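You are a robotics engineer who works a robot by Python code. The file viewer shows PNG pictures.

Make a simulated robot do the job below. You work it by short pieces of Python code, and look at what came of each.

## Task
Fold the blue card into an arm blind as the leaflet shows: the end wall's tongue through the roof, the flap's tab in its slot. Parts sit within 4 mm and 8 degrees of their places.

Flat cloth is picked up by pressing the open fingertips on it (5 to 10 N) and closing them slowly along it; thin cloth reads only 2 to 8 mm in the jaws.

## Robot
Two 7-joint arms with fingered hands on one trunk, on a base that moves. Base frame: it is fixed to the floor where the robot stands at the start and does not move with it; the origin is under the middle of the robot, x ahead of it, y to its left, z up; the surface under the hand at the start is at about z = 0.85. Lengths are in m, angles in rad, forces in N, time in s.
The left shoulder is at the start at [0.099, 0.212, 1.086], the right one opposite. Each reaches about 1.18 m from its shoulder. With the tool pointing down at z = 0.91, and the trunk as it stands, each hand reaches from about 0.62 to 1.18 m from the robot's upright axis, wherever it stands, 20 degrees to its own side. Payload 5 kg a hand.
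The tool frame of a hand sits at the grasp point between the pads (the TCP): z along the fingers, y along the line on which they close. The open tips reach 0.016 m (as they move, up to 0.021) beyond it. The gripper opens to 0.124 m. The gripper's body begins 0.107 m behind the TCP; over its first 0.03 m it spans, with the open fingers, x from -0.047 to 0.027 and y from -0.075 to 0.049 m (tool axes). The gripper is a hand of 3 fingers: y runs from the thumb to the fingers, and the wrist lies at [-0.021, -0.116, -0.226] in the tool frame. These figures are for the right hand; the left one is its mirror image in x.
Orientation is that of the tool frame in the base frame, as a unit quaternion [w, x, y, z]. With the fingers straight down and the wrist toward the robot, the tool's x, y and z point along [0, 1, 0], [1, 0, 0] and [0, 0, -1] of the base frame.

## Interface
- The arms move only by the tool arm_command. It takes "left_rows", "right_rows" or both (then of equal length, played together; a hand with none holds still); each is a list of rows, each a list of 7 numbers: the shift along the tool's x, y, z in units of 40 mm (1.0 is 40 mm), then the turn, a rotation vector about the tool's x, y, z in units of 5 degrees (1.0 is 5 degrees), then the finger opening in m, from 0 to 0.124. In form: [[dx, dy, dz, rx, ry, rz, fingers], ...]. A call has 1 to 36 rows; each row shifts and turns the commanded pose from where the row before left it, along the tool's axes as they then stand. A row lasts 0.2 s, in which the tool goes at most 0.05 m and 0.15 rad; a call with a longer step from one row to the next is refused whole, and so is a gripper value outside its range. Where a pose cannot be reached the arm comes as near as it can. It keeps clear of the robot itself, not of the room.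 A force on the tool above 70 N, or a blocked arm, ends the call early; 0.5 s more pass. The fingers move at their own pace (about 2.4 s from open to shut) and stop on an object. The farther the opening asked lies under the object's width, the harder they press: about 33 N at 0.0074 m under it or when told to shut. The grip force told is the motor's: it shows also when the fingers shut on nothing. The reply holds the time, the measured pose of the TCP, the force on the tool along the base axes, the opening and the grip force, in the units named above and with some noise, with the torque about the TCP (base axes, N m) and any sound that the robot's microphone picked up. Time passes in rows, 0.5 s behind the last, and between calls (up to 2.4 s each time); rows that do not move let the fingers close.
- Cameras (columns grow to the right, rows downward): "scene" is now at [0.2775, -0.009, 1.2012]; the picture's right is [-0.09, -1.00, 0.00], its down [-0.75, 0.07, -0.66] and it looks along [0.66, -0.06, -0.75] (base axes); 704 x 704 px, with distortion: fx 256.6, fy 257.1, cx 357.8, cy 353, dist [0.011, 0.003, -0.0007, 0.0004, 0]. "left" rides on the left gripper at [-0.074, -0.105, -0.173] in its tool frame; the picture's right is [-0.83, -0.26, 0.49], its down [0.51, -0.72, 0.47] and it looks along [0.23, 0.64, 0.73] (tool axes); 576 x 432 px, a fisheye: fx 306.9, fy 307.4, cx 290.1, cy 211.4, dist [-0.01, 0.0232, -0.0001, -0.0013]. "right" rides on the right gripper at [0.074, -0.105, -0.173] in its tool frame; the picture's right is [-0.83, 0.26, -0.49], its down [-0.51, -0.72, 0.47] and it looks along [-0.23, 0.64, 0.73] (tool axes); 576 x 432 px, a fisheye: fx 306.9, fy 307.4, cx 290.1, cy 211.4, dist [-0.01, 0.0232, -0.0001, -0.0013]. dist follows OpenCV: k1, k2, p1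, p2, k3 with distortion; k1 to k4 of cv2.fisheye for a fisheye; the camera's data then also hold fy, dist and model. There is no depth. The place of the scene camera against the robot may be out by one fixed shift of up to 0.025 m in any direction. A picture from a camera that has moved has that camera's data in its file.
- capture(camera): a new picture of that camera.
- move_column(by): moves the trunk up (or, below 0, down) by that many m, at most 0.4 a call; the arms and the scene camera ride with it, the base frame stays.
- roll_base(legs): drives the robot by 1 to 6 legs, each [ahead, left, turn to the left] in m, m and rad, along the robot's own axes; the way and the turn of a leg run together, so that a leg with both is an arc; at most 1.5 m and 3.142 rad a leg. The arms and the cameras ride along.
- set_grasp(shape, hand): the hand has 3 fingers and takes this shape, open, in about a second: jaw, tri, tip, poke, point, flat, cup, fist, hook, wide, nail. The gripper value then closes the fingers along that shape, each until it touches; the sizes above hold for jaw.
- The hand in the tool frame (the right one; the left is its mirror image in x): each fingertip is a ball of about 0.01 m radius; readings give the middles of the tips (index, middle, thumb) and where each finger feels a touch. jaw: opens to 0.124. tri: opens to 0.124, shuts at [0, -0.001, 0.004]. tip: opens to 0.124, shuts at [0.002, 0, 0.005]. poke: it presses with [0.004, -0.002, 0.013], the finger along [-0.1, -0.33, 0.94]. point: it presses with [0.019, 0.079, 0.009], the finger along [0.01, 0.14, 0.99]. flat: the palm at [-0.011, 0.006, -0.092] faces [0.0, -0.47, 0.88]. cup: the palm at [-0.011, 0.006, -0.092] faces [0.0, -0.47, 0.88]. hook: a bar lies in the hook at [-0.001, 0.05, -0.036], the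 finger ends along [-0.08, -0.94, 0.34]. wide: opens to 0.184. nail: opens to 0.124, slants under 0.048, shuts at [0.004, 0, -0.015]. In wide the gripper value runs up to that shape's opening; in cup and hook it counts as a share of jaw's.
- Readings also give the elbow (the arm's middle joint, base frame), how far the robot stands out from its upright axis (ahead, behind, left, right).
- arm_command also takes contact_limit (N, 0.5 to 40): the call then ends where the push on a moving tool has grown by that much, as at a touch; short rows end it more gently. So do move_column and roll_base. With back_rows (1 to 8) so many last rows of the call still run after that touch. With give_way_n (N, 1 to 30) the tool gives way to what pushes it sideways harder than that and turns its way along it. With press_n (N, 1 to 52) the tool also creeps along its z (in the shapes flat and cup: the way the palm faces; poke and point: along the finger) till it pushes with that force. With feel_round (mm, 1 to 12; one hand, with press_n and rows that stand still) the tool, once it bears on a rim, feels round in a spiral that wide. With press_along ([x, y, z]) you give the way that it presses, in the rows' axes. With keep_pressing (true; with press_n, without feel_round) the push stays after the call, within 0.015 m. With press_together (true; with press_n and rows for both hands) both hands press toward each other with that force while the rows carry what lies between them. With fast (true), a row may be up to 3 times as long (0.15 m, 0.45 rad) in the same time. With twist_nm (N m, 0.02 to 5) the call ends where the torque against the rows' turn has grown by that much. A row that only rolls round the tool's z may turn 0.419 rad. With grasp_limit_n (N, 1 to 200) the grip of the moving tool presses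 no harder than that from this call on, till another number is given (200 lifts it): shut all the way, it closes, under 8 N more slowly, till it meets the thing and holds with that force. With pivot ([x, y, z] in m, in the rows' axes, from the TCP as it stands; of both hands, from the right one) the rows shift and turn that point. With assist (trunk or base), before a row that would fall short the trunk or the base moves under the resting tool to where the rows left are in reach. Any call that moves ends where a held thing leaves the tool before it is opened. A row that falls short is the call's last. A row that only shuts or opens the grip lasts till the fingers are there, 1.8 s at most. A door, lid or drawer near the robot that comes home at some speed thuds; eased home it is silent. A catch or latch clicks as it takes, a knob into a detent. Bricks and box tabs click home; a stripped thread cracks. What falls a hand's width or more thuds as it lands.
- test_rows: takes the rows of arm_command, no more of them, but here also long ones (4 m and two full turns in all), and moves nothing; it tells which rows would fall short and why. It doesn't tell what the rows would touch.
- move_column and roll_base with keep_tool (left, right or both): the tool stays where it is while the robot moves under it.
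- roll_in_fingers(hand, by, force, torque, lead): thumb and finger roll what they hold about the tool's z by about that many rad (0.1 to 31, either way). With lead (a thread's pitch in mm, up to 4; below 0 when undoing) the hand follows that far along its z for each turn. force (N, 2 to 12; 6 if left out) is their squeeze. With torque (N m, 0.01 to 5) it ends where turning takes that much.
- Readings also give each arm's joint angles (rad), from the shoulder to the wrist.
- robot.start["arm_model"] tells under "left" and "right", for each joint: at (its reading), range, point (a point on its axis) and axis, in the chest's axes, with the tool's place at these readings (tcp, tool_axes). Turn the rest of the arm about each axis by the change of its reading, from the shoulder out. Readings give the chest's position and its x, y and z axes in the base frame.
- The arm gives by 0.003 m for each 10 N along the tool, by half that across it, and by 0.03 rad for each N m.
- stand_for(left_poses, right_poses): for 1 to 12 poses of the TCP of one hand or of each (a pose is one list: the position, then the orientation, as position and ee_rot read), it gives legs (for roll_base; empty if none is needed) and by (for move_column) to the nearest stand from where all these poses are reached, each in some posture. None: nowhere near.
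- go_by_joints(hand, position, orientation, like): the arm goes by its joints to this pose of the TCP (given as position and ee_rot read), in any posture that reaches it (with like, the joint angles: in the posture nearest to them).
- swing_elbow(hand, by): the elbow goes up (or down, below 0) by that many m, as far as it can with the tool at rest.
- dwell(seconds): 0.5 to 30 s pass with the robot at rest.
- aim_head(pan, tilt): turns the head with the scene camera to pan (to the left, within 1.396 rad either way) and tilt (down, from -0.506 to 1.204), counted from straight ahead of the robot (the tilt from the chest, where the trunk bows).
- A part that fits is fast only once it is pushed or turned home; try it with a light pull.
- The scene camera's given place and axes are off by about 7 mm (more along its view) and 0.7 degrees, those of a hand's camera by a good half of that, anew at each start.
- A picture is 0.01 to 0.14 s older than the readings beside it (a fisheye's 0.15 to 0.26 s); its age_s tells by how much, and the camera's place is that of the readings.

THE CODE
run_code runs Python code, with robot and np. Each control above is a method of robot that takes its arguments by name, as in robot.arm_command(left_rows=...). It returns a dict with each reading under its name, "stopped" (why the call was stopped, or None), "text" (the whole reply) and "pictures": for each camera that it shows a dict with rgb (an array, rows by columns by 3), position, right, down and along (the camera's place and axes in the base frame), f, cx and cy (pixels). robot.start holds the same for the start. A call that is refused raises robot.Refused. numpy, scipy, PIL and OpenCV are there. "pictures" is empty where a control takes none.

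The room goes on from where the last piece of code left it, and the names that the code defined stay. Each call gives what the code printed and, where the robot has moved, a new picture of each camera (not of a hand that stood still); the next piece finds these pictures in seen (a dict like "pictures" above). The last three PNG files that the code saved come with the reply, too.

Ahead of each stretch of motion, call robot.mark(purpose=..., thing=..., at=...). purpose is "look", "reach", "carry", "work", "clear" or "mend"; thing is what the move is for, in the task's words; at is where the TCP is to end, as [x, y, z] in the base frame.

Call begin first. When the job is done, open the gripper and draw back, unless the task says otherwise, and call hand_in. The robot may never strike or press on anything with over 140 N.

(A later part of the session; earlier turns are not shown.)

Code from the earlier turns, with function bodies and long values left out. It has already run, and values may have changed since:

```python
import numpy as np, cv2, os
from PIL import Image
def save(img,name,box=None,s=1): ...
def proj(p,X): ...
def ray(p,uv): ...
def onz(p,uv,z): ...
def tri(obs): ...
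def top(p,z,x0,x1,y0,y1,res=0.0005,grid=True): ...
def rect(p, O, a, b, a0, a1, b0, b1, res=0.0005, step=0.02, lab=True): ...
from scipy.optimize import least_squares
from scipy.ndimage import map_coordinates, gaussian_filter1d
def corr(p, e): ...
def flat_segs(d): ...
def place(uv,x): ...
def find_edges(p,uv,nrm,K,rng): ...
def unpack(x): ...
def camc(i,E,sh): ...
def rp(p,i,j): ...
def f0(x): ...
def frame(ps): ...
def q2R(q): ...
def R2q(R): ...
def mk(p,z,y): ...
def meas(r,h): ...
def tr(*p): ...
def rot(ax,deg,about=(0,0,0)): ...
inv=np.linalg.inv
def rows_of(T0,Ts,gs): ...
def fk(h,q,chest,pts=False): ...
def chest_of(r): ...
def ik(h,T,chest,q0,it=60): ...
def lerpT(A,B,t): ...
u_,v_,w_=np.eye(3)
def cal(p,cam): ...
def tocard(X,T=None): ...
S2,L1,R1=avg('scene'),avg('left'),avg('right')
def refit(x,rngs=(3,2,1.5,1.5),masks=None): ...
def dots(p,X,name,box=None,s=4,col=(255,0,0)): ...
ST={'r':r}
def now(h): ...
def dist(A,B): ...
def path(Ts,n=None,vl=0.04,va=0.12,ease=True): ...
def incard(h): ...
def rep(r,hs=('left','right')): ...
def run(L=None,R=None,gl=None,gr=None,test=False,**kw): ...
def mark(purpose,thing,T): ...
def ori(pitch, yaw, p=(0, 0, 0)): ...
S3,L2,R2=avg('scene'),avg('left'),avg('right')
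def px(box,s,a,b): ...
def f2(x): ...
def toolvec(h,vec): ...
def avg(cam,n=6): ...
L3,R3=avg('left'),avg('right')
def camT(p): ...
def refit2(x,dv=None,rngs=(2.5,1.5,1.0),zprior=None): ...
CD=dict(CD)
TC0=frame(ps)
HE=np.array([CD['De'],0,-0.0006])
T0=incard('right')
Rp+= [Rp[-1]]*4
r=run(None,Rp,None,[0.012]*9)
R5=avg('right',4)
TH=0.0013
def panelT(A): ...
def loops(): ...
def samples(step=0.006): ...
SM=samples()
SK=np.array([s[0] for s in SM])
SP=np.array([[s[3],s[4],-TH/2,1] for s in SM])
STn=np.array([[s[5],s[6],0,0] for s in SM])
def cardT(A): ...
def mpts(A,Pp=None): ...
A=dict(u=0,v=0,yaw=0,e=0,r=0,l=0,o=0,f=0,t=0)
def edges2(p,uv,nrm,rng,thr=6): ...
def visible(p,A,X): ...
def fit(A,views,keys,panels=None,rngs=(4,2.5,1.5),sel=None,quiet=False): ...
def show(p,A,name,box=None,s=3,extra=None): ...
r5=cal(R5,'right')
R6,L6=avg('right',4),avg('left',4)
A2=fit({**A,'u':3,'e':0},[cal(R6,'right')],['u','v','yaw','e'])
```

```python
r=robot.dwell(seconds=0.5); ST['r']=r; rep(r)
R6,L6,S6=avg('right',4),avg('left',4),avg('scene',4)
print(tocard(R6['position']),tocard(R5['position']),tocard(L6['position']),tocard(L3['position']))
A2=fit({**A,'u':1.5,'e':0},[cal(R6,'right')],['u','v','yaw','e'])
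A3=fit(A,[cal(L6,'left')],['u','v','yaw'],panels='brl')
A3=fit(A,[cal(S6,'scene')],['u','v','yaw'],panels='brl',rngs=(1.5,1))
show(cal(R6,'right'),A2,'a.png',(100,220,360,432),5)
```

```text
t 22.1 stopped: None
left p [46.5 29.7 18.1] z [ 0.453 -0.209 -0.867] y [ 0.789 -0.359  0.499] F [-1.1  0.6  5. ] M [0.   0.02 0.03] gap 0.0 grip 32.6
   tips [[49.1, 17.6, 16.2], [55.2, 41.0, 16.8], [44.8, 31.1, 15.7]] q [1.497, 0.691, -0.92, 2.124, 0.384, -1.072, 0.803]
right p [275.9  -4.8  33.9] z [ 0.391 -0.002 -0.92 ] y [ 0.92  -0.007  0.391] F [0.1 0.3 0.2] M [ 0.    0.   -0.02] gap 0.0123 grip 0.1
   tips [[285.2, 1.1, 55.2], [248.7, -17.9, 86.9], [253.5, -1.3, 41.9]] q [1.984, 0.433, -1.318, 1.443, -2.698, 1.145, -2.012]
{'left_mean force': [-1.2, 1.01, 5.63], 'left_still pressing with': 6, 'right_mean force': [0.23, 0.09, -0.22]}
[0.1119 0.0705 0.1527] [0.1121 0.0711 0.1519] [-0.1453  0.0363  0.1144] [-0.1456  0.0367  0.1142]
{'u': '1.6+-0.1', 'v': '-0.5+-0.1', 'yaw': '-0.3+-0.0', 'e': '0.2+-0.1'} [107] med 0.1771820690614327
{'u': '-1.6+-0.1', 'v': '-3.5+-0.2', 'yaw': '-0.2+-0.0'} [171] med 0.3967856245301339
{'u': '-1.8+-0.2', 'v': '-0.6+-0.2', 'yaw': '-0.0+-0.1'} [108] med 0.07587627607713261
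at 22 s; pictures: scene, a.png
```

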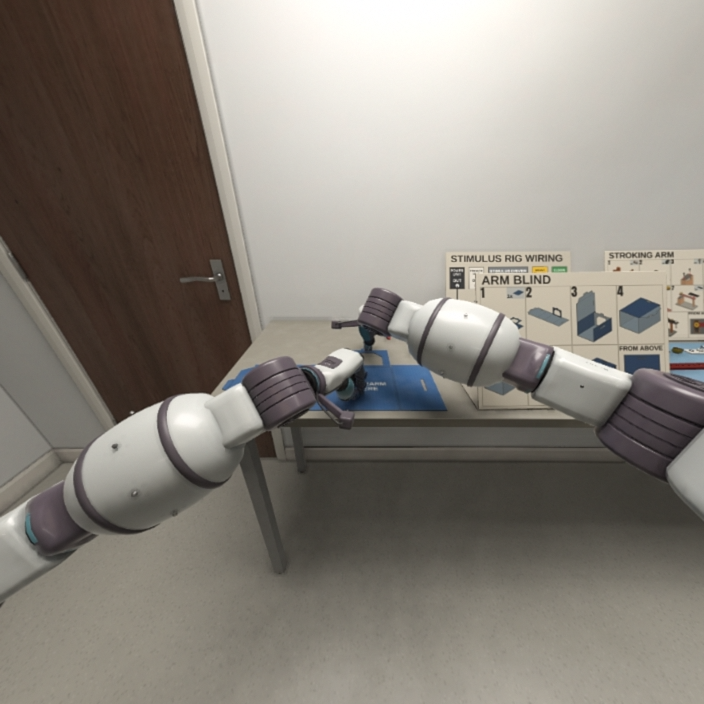

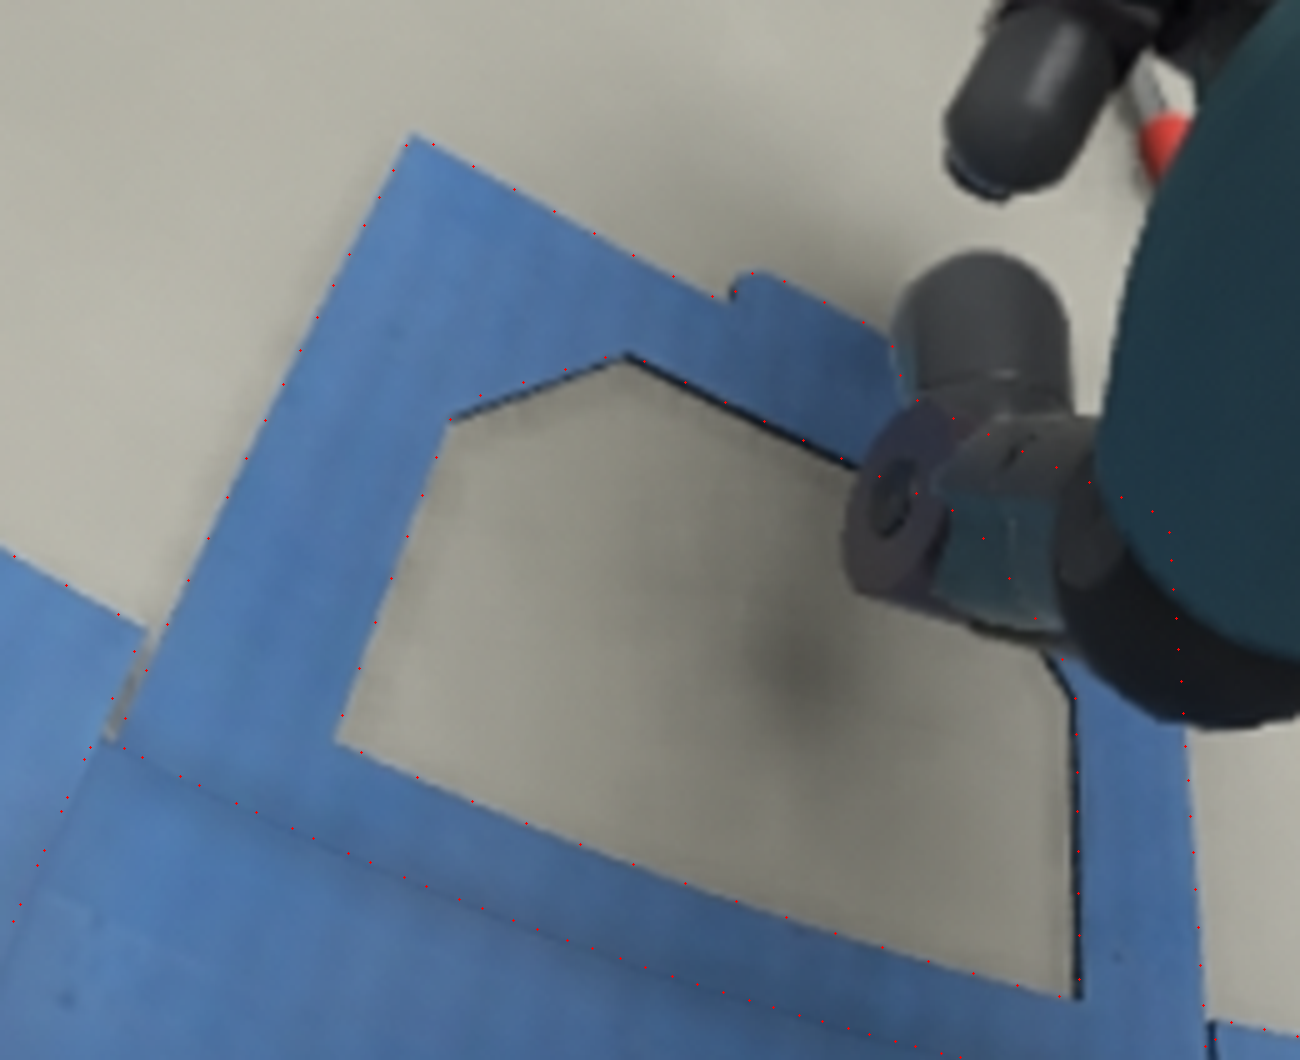

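```python
for n,p in zip('ab',(cal(L2,'left'),cal(L1,'left'))):
    Image.fromarray(rect(p,TC0[:3,3]-np.array([0,0,.0013]),TC0[:3,0],TC0[:3,1],-0.06,0.03,-0.22,0.40,res=0.00045,step=0.02)).save(n+'.png')
for nm,p,vs in (('L2',cal(L2,'left'),(-.15,-.1,-.05,0,.05,.1)),('L1',cal(L1,'left'),(0,.1,.2,.33)),('R1',cal(R1,'right'),(-.2,-.1,0,.1))):
    out=[]
    for v in vs:
        us=np.arange(-0.036,-0.012,0.0002); X=(TC0@np.stack([us,us*0+v,us*0-.0013,us*0+1]))[:3].T; uv=proj(p,X)
        pr=map_coordinates(p['f32'].mean(2),[uv[:,1],uv[:,0]],order=1); out.append(round(us[np.argmax(gaussian_filter1d(pr,3,order=1))]*1000,1))
    print(nm,out)
```

```text
L2 [np.float64(-25.2), np.float64(-25.4), np.float64(-25.2), np.float64(-25.2), np.float64(-25.2), np.float64(-36.0)]
L1 [np.float64(-24.6), np.float64(-24.6), np.float64(-24.0), np.float64(-24.4)]
R1 [np.float64(-24.0), np.float64(-24.6), np.float64(-24.6), np.float64(-24.6)]
at 22 s; pictures: a.png, b.png
```

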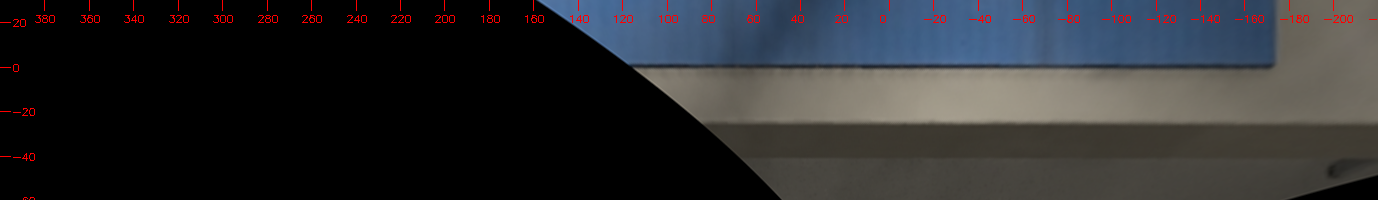

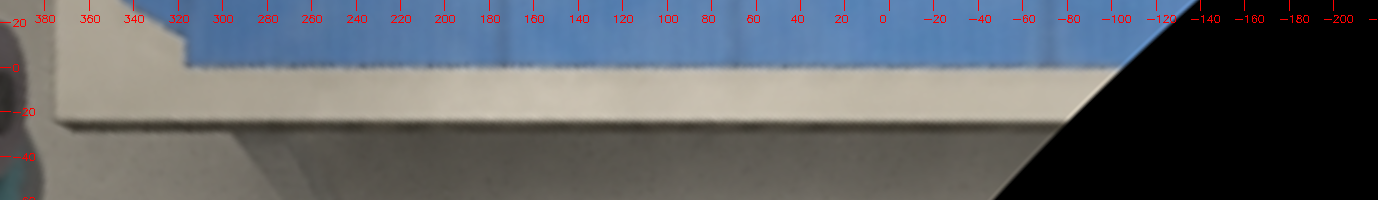

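```python
UE=-0.025
Lh=ori(0,-25,(0.051,0.068,0.026)); Rh=ori(0,0,(0.275,-0.015,0.04))
T0=incard('left')
Lp=path([T0,tr(0.001,0.003,0.014)@T0,ori(8,-25,(0.05,0.06,0.036)),Lh],10); Rp=path([incard('right'),Rh],5); Rp+=[Rh]*5
gl=[0,0.02]+[0.06]*8
run(Lp,Rp,gl,0.046,test=True)
mark('mend','floor panel of the blue card',Lh)
r=run(Lp,Rp,gl,0.046); print(r['left_fingertips'],r['right_fingertips'])
r=robot.arm_command(left_rows=[[0,0,0,0,0,0,0.06]]*5,press_n=6); ST['r']=r; rep(r,['left'])
```

```text
['every row is in reach', 'right fingertips at the last pose, as now bent (base frame): [[0.947, -0.105, 0.906], [0.922, -0.116, 0.951], [0.915, -0.097, 0.907]]']
t 24.6 stopped: None
left p [51.8 67.9 21.5] z [-0.003  0.003 -1.   ] y [ 0.905 -0.426 -0.004] F [-0.4  0.2 -0.2] M [-0.   -0.02  0.02] gap 0.0585 grip 0.0
   tips [[83.4, 43.3, 15.6], [95.3, 64.8, 16.1], [15.3, 85.1, 17.9]] q [1.752, 0.63, -0.96, 1.888, 0.934, -1.454, 0.593]
right p [274.3 -16.5  39.4] z [ 0.    -0.003 -1.   ] y [1.    0.001 0.   ] F [-0.4 -0.4 -0.9] M [-0.03  0.04  0.03] gap 0.0459 grip 0.0
   tips [[307.7, -13.0, 53.9], [270.4, -28.7, 96.7], [240.6, -14.1, 55.2]] q [2.079, 0.328, -1.269, 1.15, -2.246, 1.3, -2.337]
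{"left joints allow a turn about the tool's z of": [1.92, -1.047], "right joints allow a turn about the tool's z of": [1.396, -0.524]}
[[-0.0089, 0.0391, 0.0057], [0.0157, 0.0407, 0.0052], [0.0, -0.0403, 0.0037]] [[0.0034, 0.0334, -0.0145], [-0.0124, -0.0039, -0.0573], [0.0023, -0.0337, -0.0159]]
t 25.8 stopped: None
left p [51.5 68.6 17.1] z [ 0.001 -0.001 -1.   ] y [ 0.905 -0.426  0.002] F [-1.1  0.7  5.6] M [-0.02  0.1  -0.08] gap 0.0601 grip 0.1
   tips [[83.2, 43.9, 11.4], [95.1, 65.5, 11.9], [14.0, 86.5, 13.6]] q [1.744, 0.63, -0.962, 1.89, 0.925, -1.445, 0.592]
{'left_mean force': [-0.03, 0.05, 2.99], 'left_touch': [[-0.0141, 0.0421, 0.0163], None, [-0.0055, -0.0465, 0.016]], 'right_mean force': [-0.11, 0.18, -0.13], "left joints allow a turn about the tool's z of": [1.92, -1.047]}
at 26 s; pictures: scene, right, left
```

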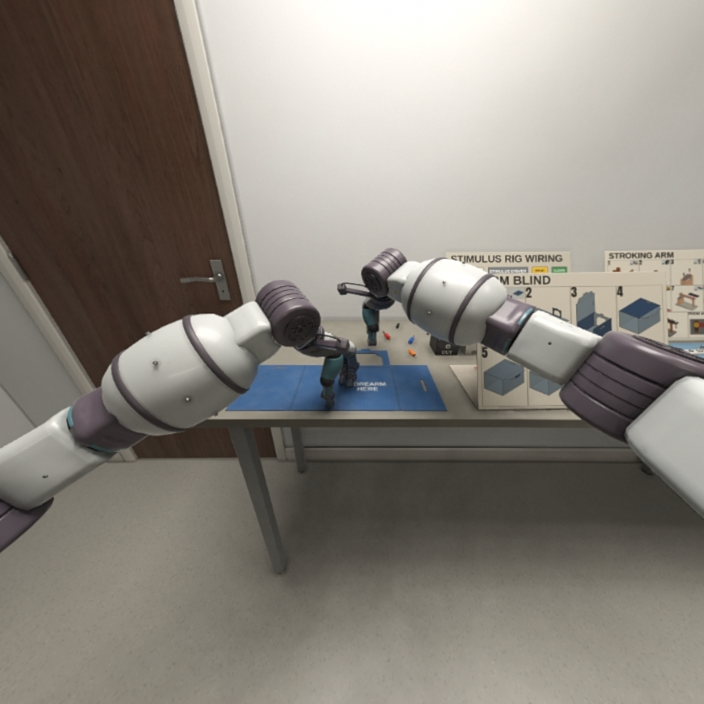

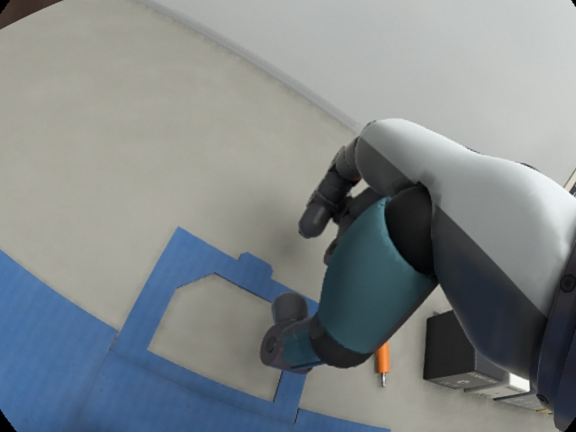

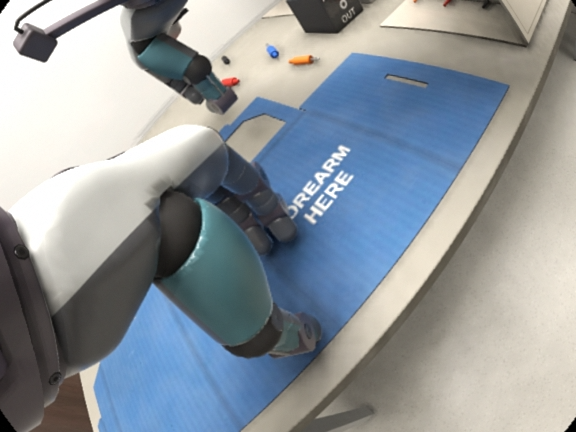

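```python
T0=incard('left')
mark('carry','blue card to overhang the table edge',tr(-0.065,0,0)@T0)
Lp=[tr(-a,0,0)@T0 for a in (.002,.006,.010,.012)]
r=run(Lp,None,0.06,None,press_n=6)
R7,L7=avg('right',3),avg('left',3)
A2=fit({**A,'u':-10},[cal(R7,'right')],['u','v','yaw','e'],rngs=(6,3,1.5))
show(cal(R7,'right'),A2,'a.png',(0,200,400,432),3)
```

```text
t 27.1 stopped: None
left p [38.8 69.2 17.5] z [ 0.007 -0.002 -1.   ] y [ 0.906 -0.423  0.007] F [1.6 0.6 7.3] M [-0.03  0.08 -0.03] gap 0.0598 grip 0.1
   tips [[72.7, 44.7, 11.8], [82.4, 66.2, 12.6], [2.3, 86.2, 13.1]] q [1.733, 0.641, -0.958, 1.923, 0.918, -1.454, 0.614]
{'left_touch': [[-0.0128, 0.0438, 0.0168], None, [-0.0048, -0.0447, 0.0162]], "left joints allow a turn about the tool's z of": [1.92, -1.222]}
{'u': '-7.7+-0.1', 'v': '-3.2+-0.1', 'yaw': '0.1+-0.0', 'e': '0.3+-0.1'} [109] med 0.10163486704686371
at 27 s; pictures: scene, left, a.png
```

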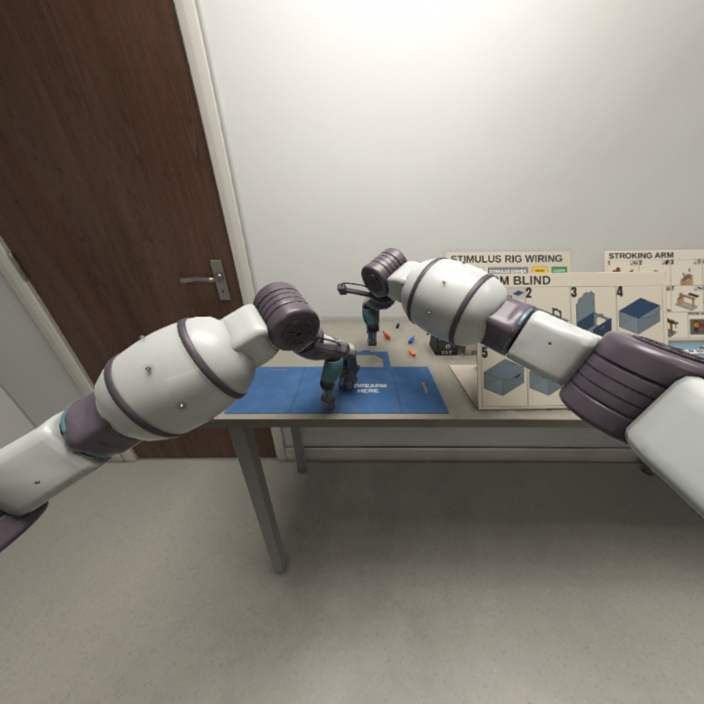

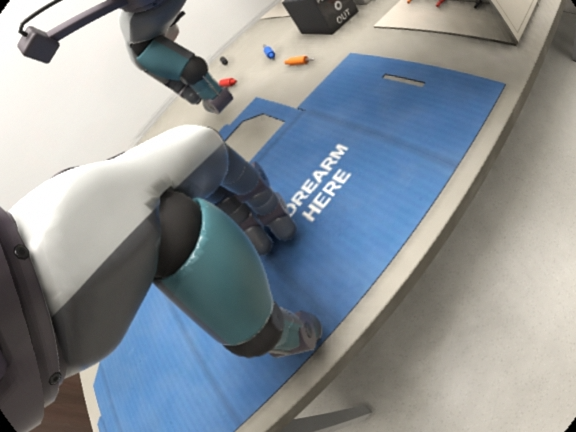

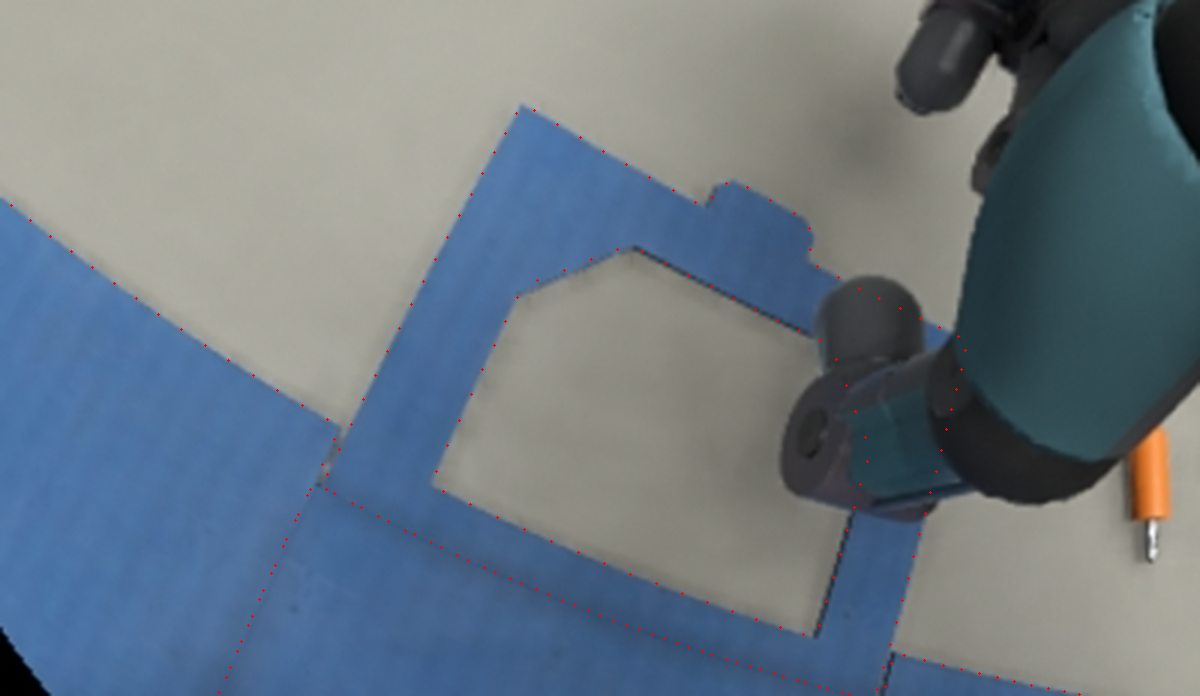

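```python
T0=incard('left')
Lp=path([T0,tr(-0.057,0.001,0)@T0],8)
r=run(Lp,None,0.06,None,press_n=5)
R7,L7=avg('right',3),avg('left',3)
A=fit({**A2,'u':-65},[cal(R7,'right'),cal(L7,'left')],['u','v','yaw','e'],rngs=(6,3,1.5))
fit(A,[cal(R7,'right')],['u','v','yaw','e'],rngs=(3,1.5));fit(A,[cal(L7,'left')],['u','v','yaw'],rngs=(3,1.5))
show(cal(L7,'left'),A,'a.png',(200,30,540,400),3)
```

```text
t 29.3 stopped: None
left p [-17.5  67.4  15.9] z [ 0.01  -0.005 -1.   ] y [ 0.906 -0.423  0.011] F [ 1.4 -1.2  6.3] M [-0.18 -0.21  0.02] gap 0.0608 grip 0.0
   tips [[15.3, 42.2, 12.0], [26.1, 64.4, 11.1], [-55.9, 84.0, 12.3]] q [1.691, 0.688, -0.942, 2.08, 0.904, -1.503, 0.698]
{'left_touch': [[-0.0144, 0.0429, 0.0159], None, None], "left joints allow a turn about the tool's z of": [3.142, -1.571]}
{'u': '-61.5+-0.3', 'v': '-2.3+-0.1', 'yaw': '0.6+-0.1', 'e': '2.3+-0.1'} [8, 191] med 0.3833536811732192
{'u': '-63.2+-0.5', 'v': '-7.9+-0.9', 'yaw': '2.9+-0.4', 'e': '6.4+-0.7'} [15] med 0.13734470528062426
{'u': '-61.5+-0.3', 'v': '-2.3+-0.1', 'yaw': '0.7+-0.1'} [193] med 0.3682453496668863
at 29 s; pictures: scene, left, a.png
```

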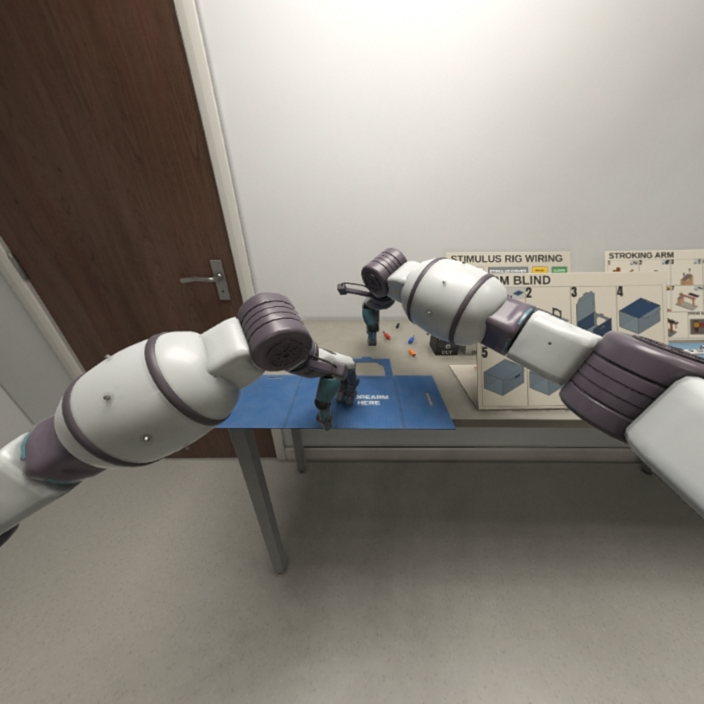

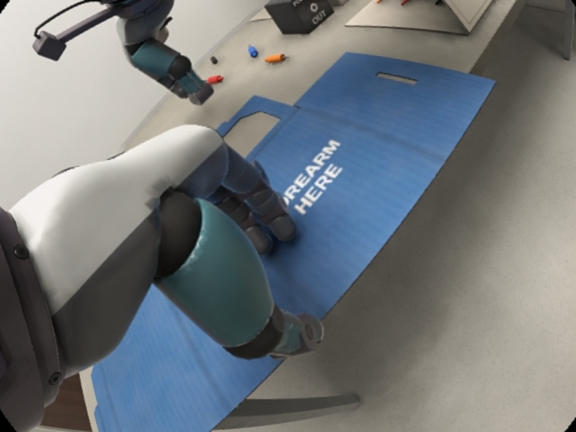

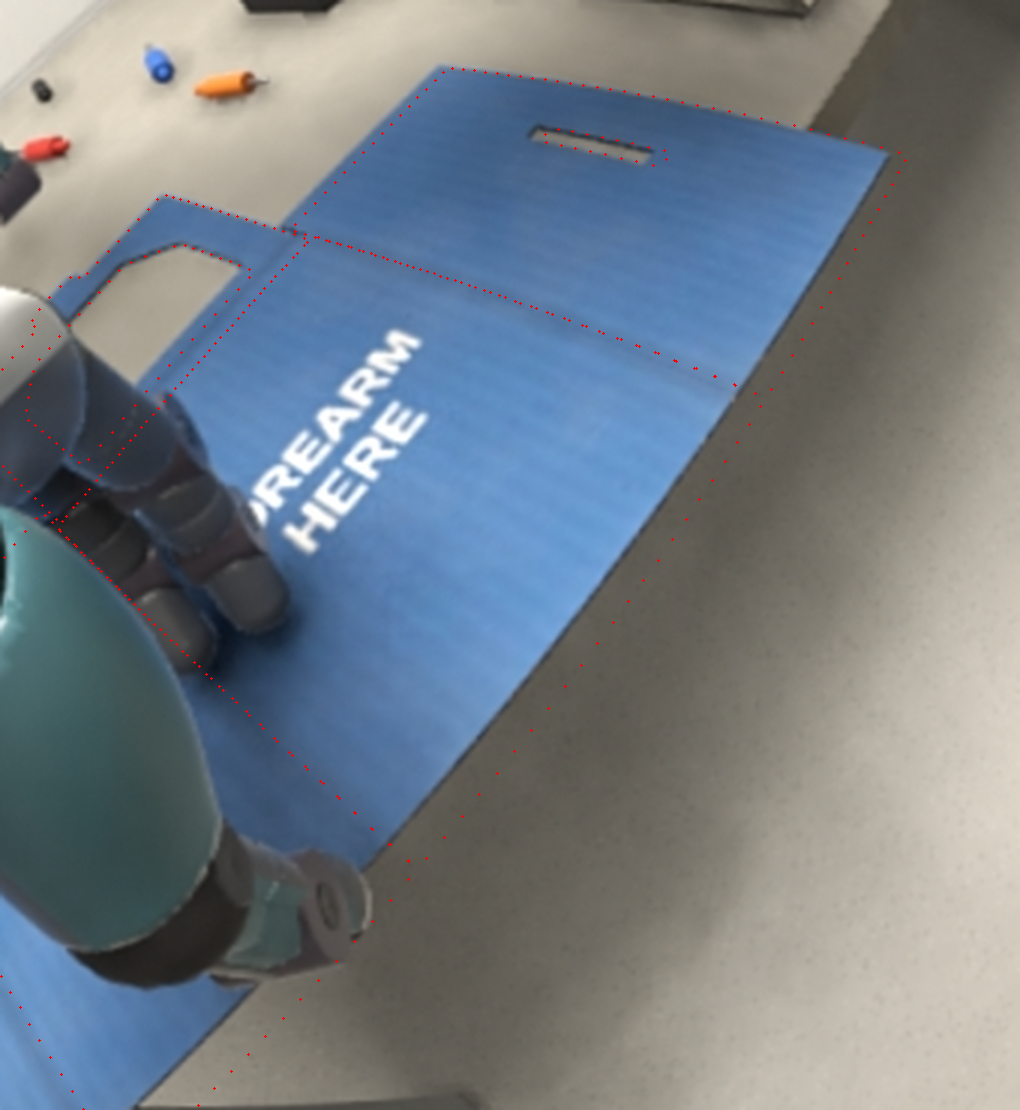

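```python
def score(A,views,panels=None,rng=1.0):
    use=np.ones(len(SK),bool) if panels is None else np.isin(SK,list(panels))
    X=mpts(A);X2=mpts(A,SP+STn*1e-3);n_=0
    for p in views:
        uv=proj(p,X);t=proj(p,X2)-uv;t/=np.linalg.norm(t,axis=1,keepdims=True);n=np.stack([-t[:,1],t[:,0]],1)
        u2=use&visible(p,A,X);s=edges2(p,uv[u2],n[u2],rng);n_+=np.nansum(np.exp(-s**2/0.5))
    return n_
def mfit(A,views,keys,starts,panels=None,rngs=(4,2,1.2)):
    best=None
    for s in starts:
        B=fit({**A,**s},views,keys,panels,rngs,quiet=True);sc=score(B,views,panels)
        if best is None or sc>best[0]: best=(sc,B)
    print('score',round(best[0]));return fit(best[1],views,keys,panels,(1.2,))
A['e']=0.3
A=mfit(A,[cal(R7,'right'),cal(L7,'left')],['u','v','yaw'],[dict(u=a,yaw=0) for a in (-48,-52,-56)])
fit(A,[cal(R7,'right')],['u','v','yaw','e'],rngs=(2,1.2));fit(A,[cal(L7,'left')],['u','v','yaw'],rngs=(2,1.2))
```

```text
score 205
{'u': '-52.5+-0.0', 'v': '-1.5+-0.1', 'yaw': '-0.4+-0.0'} [40, 245] med 0.23650725613796403
{'u': '-52.9+-0.1', 'v': '-1.4+-0.3', 'yaw': '-0.9+-0.1', 'e': '0.6+-0.2'} [53] med 0.19293080170596855
{'u': '-52.9+-0.1', 'v': '-1.7+-0.1', 'yaw': '-0.2+-0.0'} [262] med 0.2577779711209756
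at 29 s; pictures: none, as the robot has not moved
```

```python
T0=incard('left')
Lp=path([T0,tr(-0.016,0,0)@T0],4)
mark('carry','blue card to overhang the table edge',Lp[-1])
r=run(Lp,None,0.06,None,press_n=5)
R7,L7=avg('right',3),avg('left',3)
A=mfit(A,[cal(R7,'right'),cal(L7,'left')],['u','v','yaw'],[dict(u=a) for a in (-58,-62,-66,-70)])
fit(A,[cal(R7,'right')],['u','v','yaw','e'],rngs=(2,1.2));fit(A,[cal(L7,'left')],['u','v','yaw'],rngs=(2,1.2))
show(cal(L7,'left'),A,'a.png',(200,30,540,400),3)
```

```text
t 30.6 stopped: None
left p [-34.6  69.8  15.7] z [ 0.01  -0.005 -1.   ] y [ 0.906 -0.423  0.011] F [ 1.5 -0.3  4.8] M [-0.15 -0.18  0.09] gap 0.0605 grip 0.1
   tips [[-3.1, 46.8, 11.1], [9.0, 66.8, 10.9], [-73.0, 86.5, 12.1]] q [1.681, 0.702, -0.937, 2.124, 0.902, -1.518, 0.723]
{'left_touch': [[-0.0124, 0.0421, 0.0162], None, None], "left joints allow a turn about the tool's z of": [3.316, -2.094]}
score 150
{'u': '-71.3+-0.1', 'v': '-2.4+-0.1', 'yaw': '-0.5+-0.0'} [35, 196] med 0.3753941383706958
{'u': '-71.5+-0.4', 'v': '-1.8+-0.4', 'yaw': '-0.6+-0.1', 'e': '0.6+-0.2'} [33] med 0.06512789170838065
{'u': '-71.0+-0.1', 'v': '-2.9+-0.1', 'yaw': '-0.7+-0.0'} [193] med 0.2997130916472767
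at 31 s; pictures: scene, left, a.png
```

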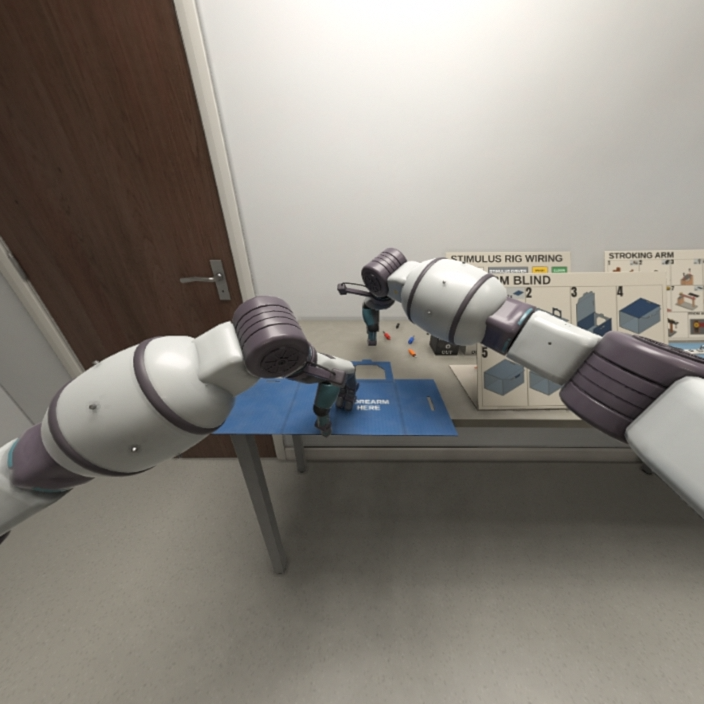

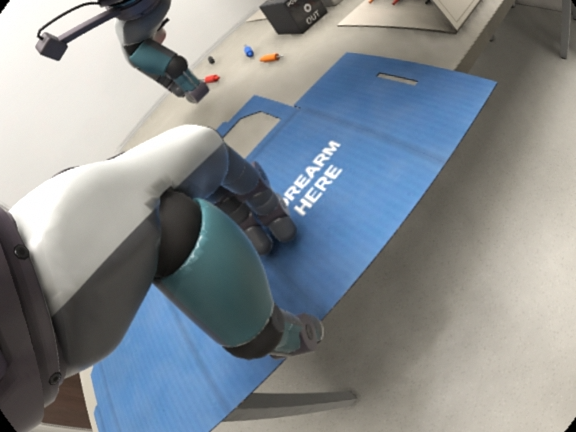

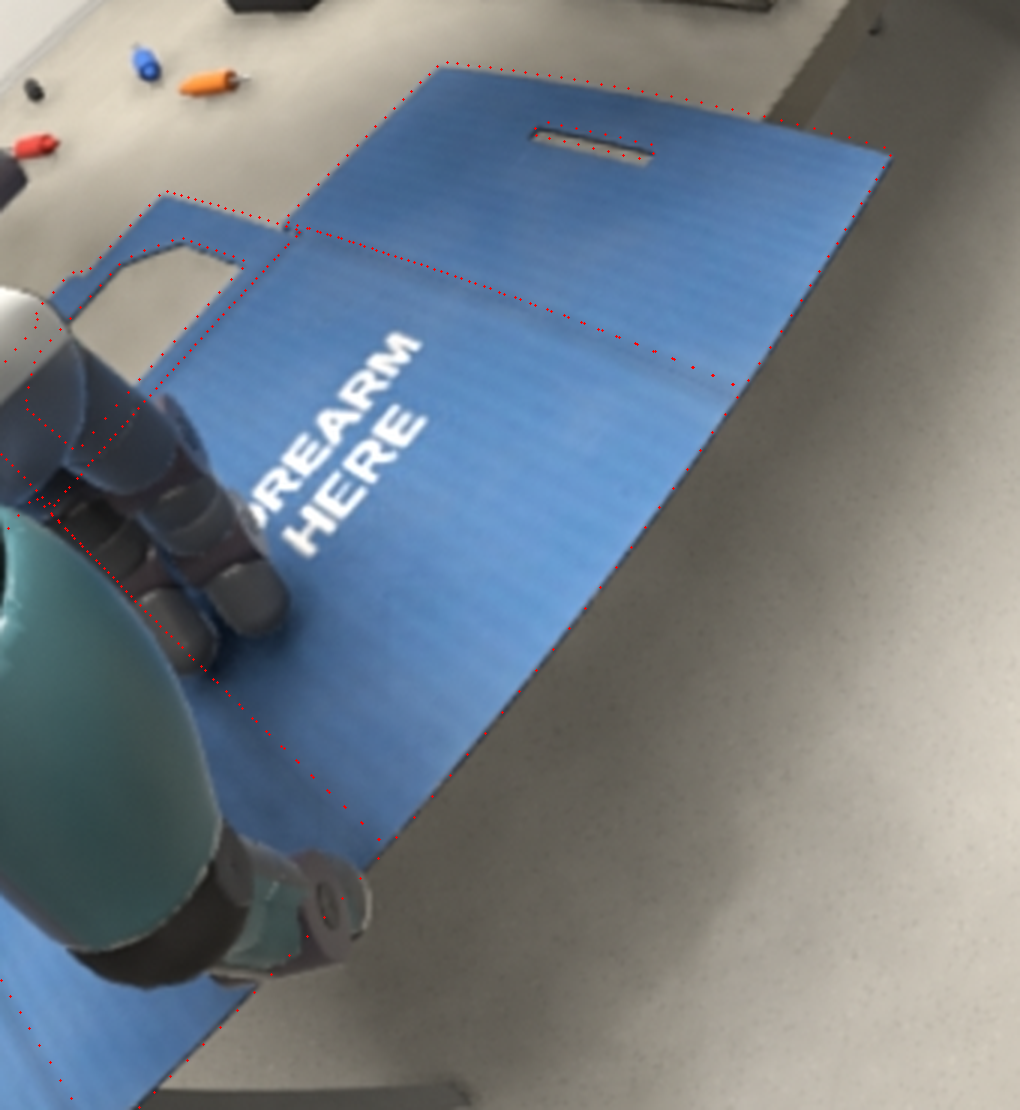

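```python
def edges2(p,uv,nrm,rng,thr=5):
    im=p.get('f32',p['rgb']).astype(np.float32);H,Wd=im.shape[:2]
    s=np.arange(-rng-2,rng+2.01,0.1); out=np.full(len(uv),np.nan)
    for i in range(len(uv)):
        if not(4<uv[i,0]<Wd-4 and 4<uv[i,1]<H-4): continue
        tg=np.array([-nrm[i,1],nrm[i,0]]); q=uv[i]+s[:,None,None]*nrm[i]+np.array([-1,0,1.])[None,:,None]*tg
        pr=np.stack([map_coordinates(im[...,c],[q[...,1],q[...,0]],order=1,mode='nearest').mean(1) for c in range(3)],1)
        bl=(pr[:,2]-pr[:,0])/(pr.sum(1)+10)*300
        if max(bl[0],bl[-1])<40: continue
        if min(bl[0],bl[-1])<20:
            g=np.abs(gaussian_filter1d(pr[:,0],5,order=1))*10
            if abs(pr[0,0]-pr[-1,0])<45: g=np.abs(gaussian_filter1d(pr[:,2]-pr[:,0],7,order=1))*10
        else: g=np.linalg.norm(gaussian_filter1d(pr,5,order=1,axis=0),axis=1)*10
        j=20+int(np.argmax(g[20:-20]))
        if g[j]>=g[j-1] and g[j]>=g[j+1] and g[j]>thr: out[i]=s[j]
    return out
A=mfit(A,[cal(R7,'right'),cal(L7,'left')],['u','v','yaw'],[dict(v=a) for a in (-2,0,2)])
T0=incard('left'); La=ori(0,-25,(T0[0,3]+0.022,T0[1,3],0.0178)); PE=np.array([UE,0,-TH])
Lp=[tr(0,0,.003)@T0,tr(.005,0,.007)@T0,tr(.013,0,.008)@T0,tr(-.002,0,.004)@La,tr(0,0,.001)@La,La]+[rot(v_,-a,PE)@La for a in (1.5,3.5,5.5,7)]
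Rh=ori(0,0,(0.205,-0.008,-0.002))
Rp=path([incard('right'),ori(0,0,(0.212,-0.009,0.03)),Rh],8)+[Rh]*2
run(Lp,Rp,0.06,0.046,test=True)
mark('work','tip the blue card to get a finger under the end wall',Lp[-1])
r=run(Lp,Rp,0.06,0.046)
R8,L8=avg('right',3),avg('left',3)
save(L8['rgb'],'a.png',(120,30,400,200),5)
```

```text
score 166
{'u': '-71.1+-0.1', 'v': '1.1+-0.1', 'yaw': '-0.8+-0.0'} [2, 228] med 0.30251942670781307
['every row is in reach', 'right fingertips at the last pose, as now bent (base frame): [[0.898, -0.083, 0.862], [0.858, -0.086, 0.905], [0.835, -0.061, 0.864]]']
t 33.0 stopped: None
left p [-16.2  69.4  17.3] z [ 0.11   0.    -0.994] y [ 0.899 -0.426  0.1  ] F [-0.8 -0.2  2.6] M [0.03 0.1  0.01] gap 0.0603 grip 0.0
   tips [[16.5, 44.4, 16.7], [27.6, 66.3, 16.9], [-52.6, 86.9, 9.5]] q [1.667, 0.703, -0.944, 2.135, 0.799, -1.468, 0.707]
right p [206.1  -6.9  -1.1] z [ 0.    -0.003 -1.   ] y [1.    0.001 0.   ] F [-1.1  0.6 -0.1] M [ 0.   -0.01  0.01] gap 0.0459 grip 0.1
   tips [[239.4, -3.4, 13.4], [202.1, -19.2, 56.2], [172.3, -4.6, 14.7]] q [2.002, 0.426, -1.285, 1.421, -2.311, 1.36, -2.178]
{'left_touch': [None, None, [-0.0042, -0.0455, 0.0156]], "left joints allow a turn about the tool's z of": [2.269, -1.222], "right joints allow a turn about the tool's z of": [1.92, -0.698]}
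at 33 s; pictures: scene, right, left, a.png
```

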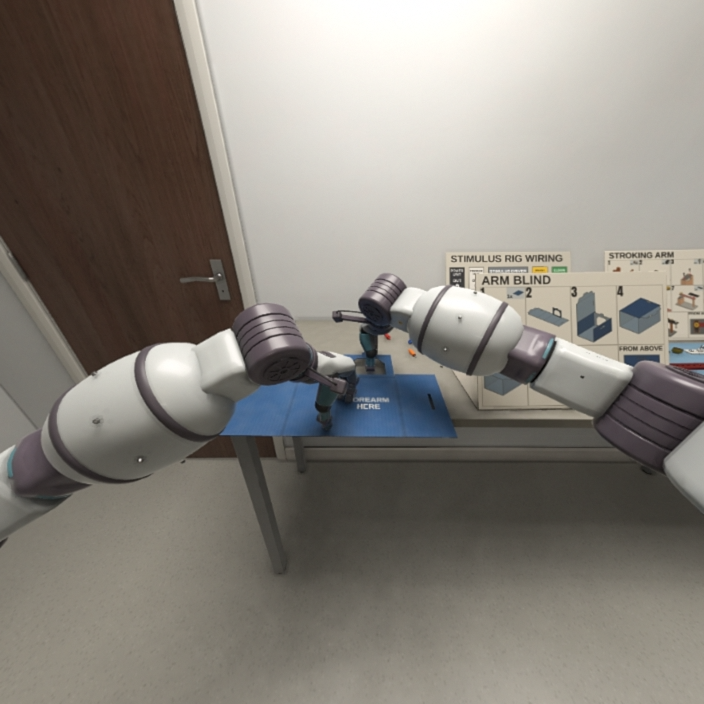

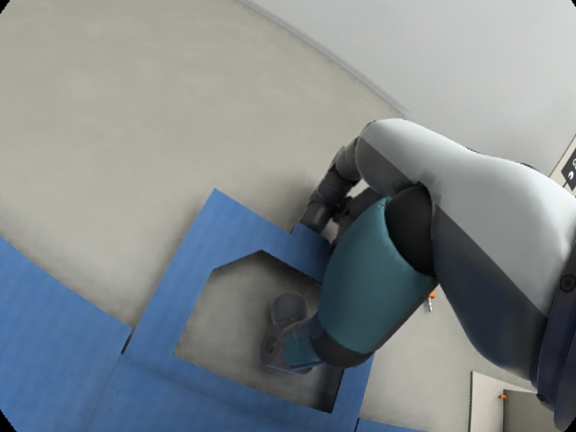

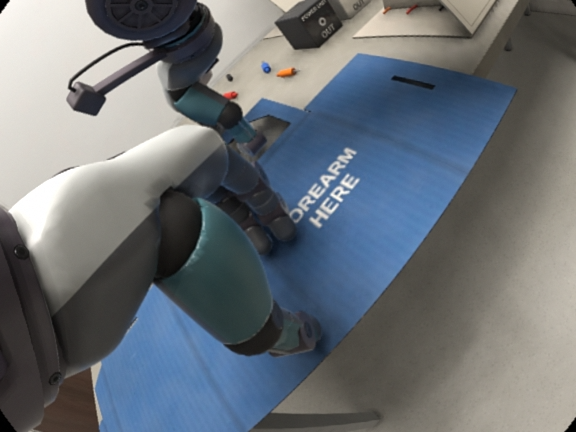

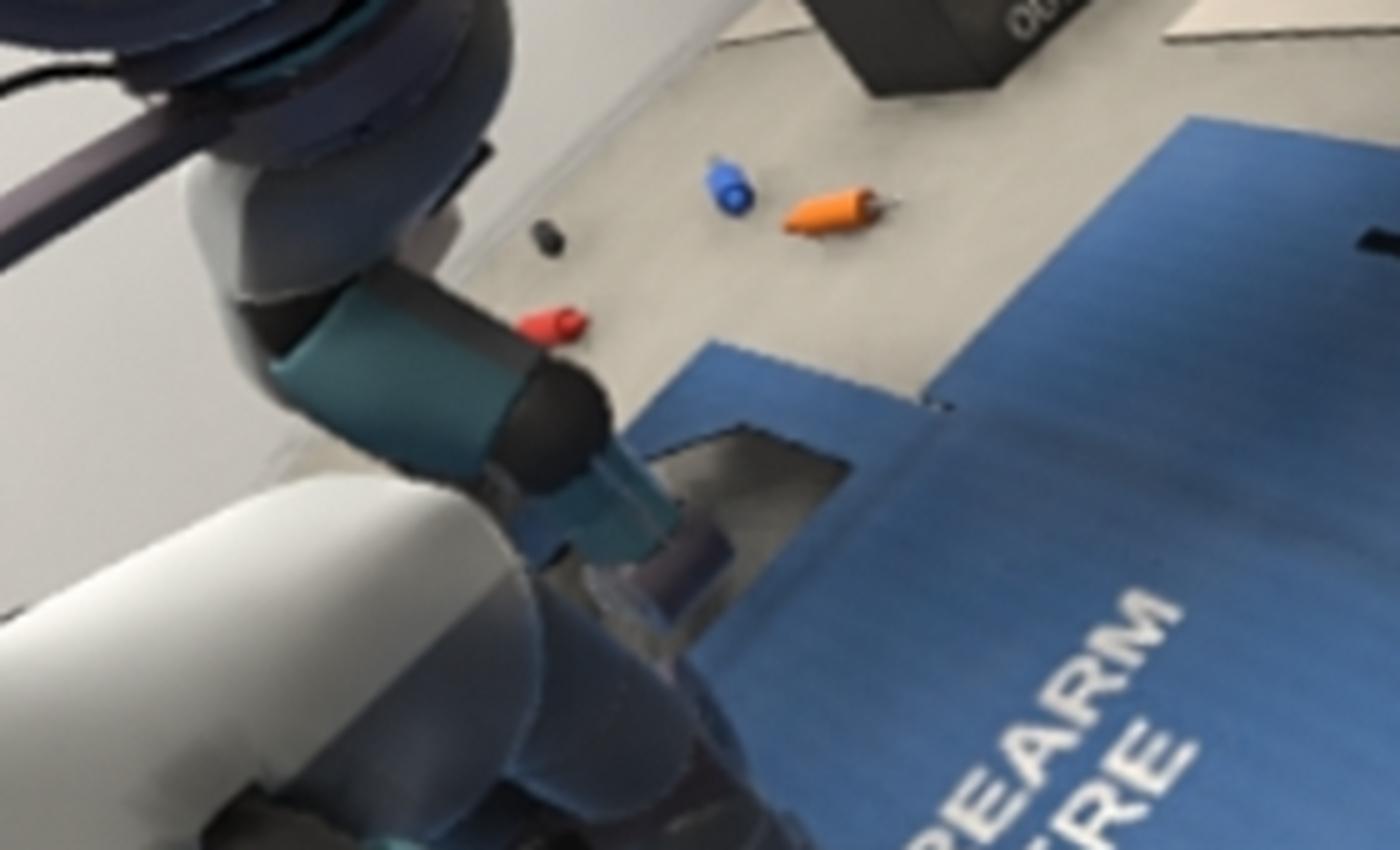

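```python
def cardT(A): return TC0@rot(v_,-A.get('tilt',0),PE)@tr(A['u']/1000,A['v']/1000,A.get('w',0)/1000)@rot(w_,A['yaw'],(.09,0,0))@rot(u_,A.get('roll',0))@rot(v_,A.get('pitch',0))
A['tilt']=5
B=mfit(A,[cal(R8,'right'),cal(L8,'left')],['u','v','yaw','tilt','e'],[dict(tilt=a,e=b) for a in (4,5,6) for b in (-2,0)])
show(cal(R8,'right'),B,'a.png',(100,150,400,432),4)
print('tongue tip',(inv(TC0)@cardT(B)@panelT(B)['e']@np.array([CD['De']+CD['he']+CD['tgh'],0,0,1]))[:3])
```

```text
score 214
{'u': '-70.5+-0.0', 'v': '-0.8+-0.1', 'yaw': '-0.7+-0.0', 'tilt': '6.1+-0.0', 'e': '-1.3+-0.2'} [42, 257] med 0.21068626911974375
tongue tip [ 0.2219 -0.0032  0.0235]
at 33 s; pictures: a.png
```

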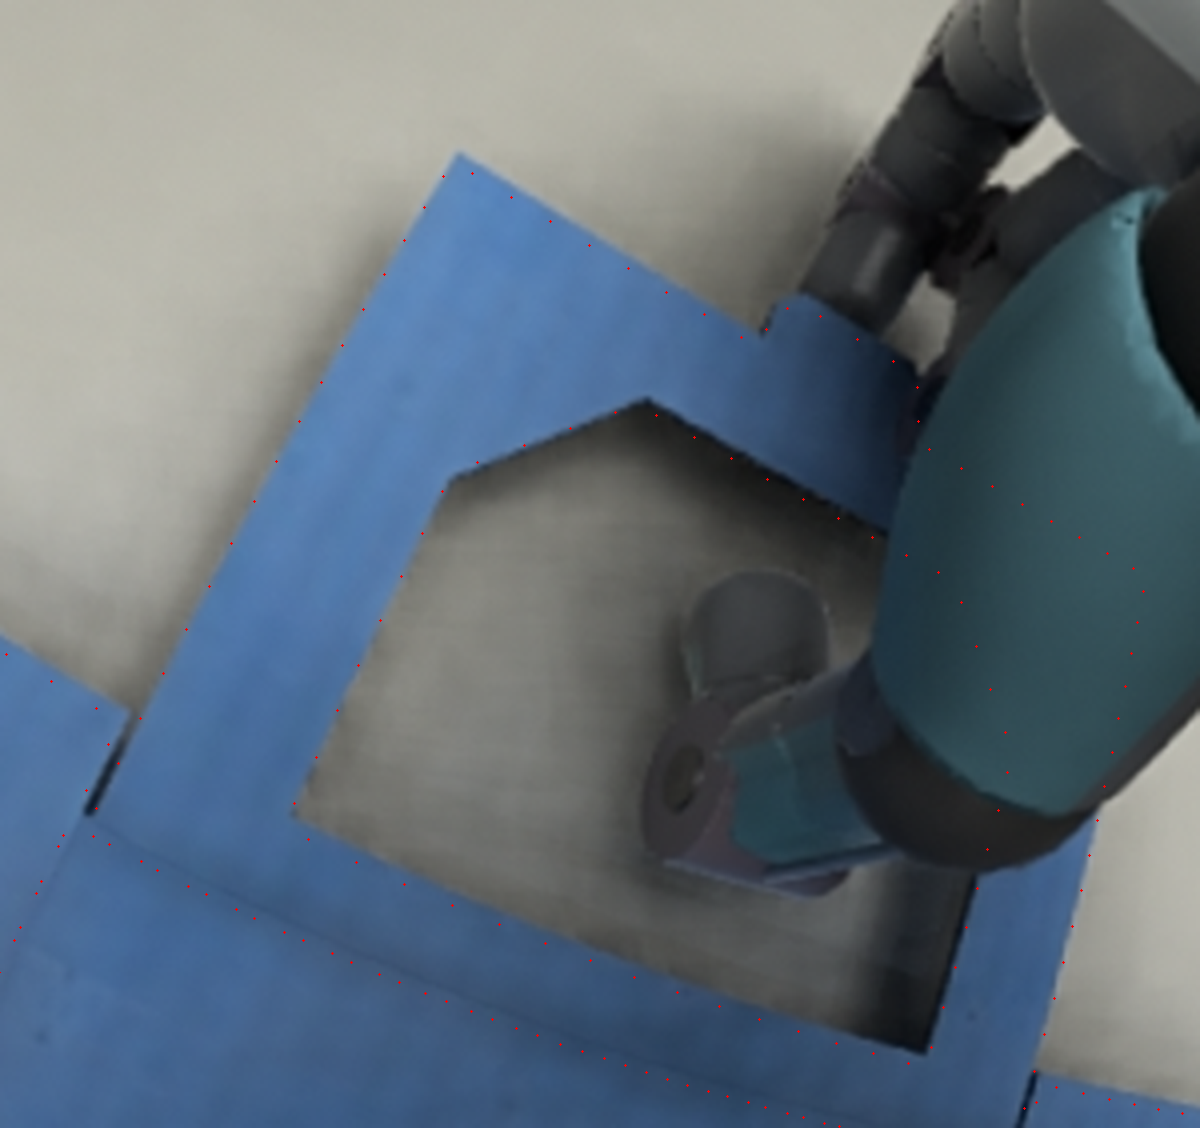

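```python
A.update(u=-70.0,v=-0.5,yaw=-0.7,tilt=0,e=12)
T0=incard('right'); R1_=ori(0,0,(0.1945,-0.007,-0.0015))
Rp=path([T0,R1_],4)+[R1_]*4
Lb=rot(v_,1.5,PE)@tr(0,0,.0012)@La
Lp=[incard('left')]*4+path([incard('left'),Lb],4)
mark('reach','end wall of the blue card',R1_)
r=run(Lp,Rp,0.06,[0.04,0.034]+[0.03]*6)
r=robot.arm_command(left_rows=[[0,0,0,0,0,0,0.06]]*3,press_n=7,keep_pressing=True); ST['r']=r; rep(r); print(r['right_fingertips'])
R8,L8=avg('right',3),avg('left',3)
B=mfit(A,[cal(R8,'right')],['u','v','yaw','e'],[dict(e=b) for b in (9,12,15)])
B2=mfit(B,[cal(L8,'left')],['u','v','yaw'],[dict(v=b) for b in (-2,0,2)],panels='brl')
show(cal(R8,'right'),B,'a.png',(100,150,400,432),4)
```

```text
t 35.0 stopped: None
left p [-11.   68.7  19.6] z [-0.02   0.001 -1.   ] y [ 0.905 -0.425 -0.018] F [-0.1  0.7  1.1] M [-0.02 -0.03 -0.03] gap 0.0603 grip 0.0
   tips [[20.9, 44.0, 13.9], [31.1, 65.5, 15.5], [-48.1, 85.9, 16.4]] q [1.7, 0.67, -0.929, 2.046, 0.934, -1.525, 0.675]
right p [193.3  -6.9  -3.7] z [ 0.    -0.003 -1.   ] y [1.    0.001 0.   ] F [-0.4 -1.1 -0.8] M [-0.02 -0.01  0.04] gap 0.0297 grip 0.1
   tips [[218.4, -1.7, 10.4], [189.4, -19.2, 53.6], [167.3, -3.4, 12.4]] q [1.997, 0.442, -1.288, 1.463, -2.314, 1.374, -2.157]
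{"left joints allow a turn about the tool's z of": [1.92, -1.047], "right joints allow a turn about the tool's z of": [2.094, -0.698]}
t 36.1 stopped: None
left p [-11.4  68.5  17.3] z [-0.013 -0.006 -1.   ] y [ 0.905 -0.426 -0.009] F [-0.5  1.3  6.6] M [-0.21 -0.24  0.  ] gap 0.0596 grip 0.1
   tips [[19.7, 44.8, 11.5], [30.7, 64.8, 11.5], [-48.5, 86.1, 13.5]] q [1.691, 0.674, -0.929, 2.051, 0.923, -1.515, 0.677]
right p [192.9  -6.9  -3.3] z [ 0.    -0.003 -1.   ] y [1.    0.001 0.   ] F [ 0.3 -0.6  1.2] M [-0.01  0.01  0.02] gap 0.0301 grip 0.0
   tips [[218.1, -3.0, 11.5], [189.0, -19.1, 54.0], [166.9, -3.4, 12.8]] q [1.997, 0.442, -1.288, 1.463, -2.314, 1.374, -2.157]
{'left_mean force': [-0.14, 0.42, 4.16], 'left_still pressing with': 7, 'left_touch': [[-0.0134, 0.0401, 0.0157], [0.014, 0.0377, 0.0157], None], 'right_mean force': [0.08, 0.08, -0.46], 'right_touch': [[0.0036, 0.028, -0.0248], None, None], "left joints allow a turn about the tool's z of": [1.92, -1.047]}
[[0.0038, 0.0252, -0.0148], [-0.0124, -0.0039, -0.0573], [0.0035, -0.026, -0.0162]]
score 94
{'u': '-70.7+-0.0', 'v': '-0.1+-0.1', 'yaw': '-0.8+-0.0', 'e': '12.1+-0.1'} [112] med 0.1184333623319474
score 129
{'u': '-72.3+-0.1', 'v': '-1.7+-0.1', 'yaw': '-0.8+-0.0'} [169] med 0.1891574834819583
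at 36 s; pictures: scene, right, left, a.png
```

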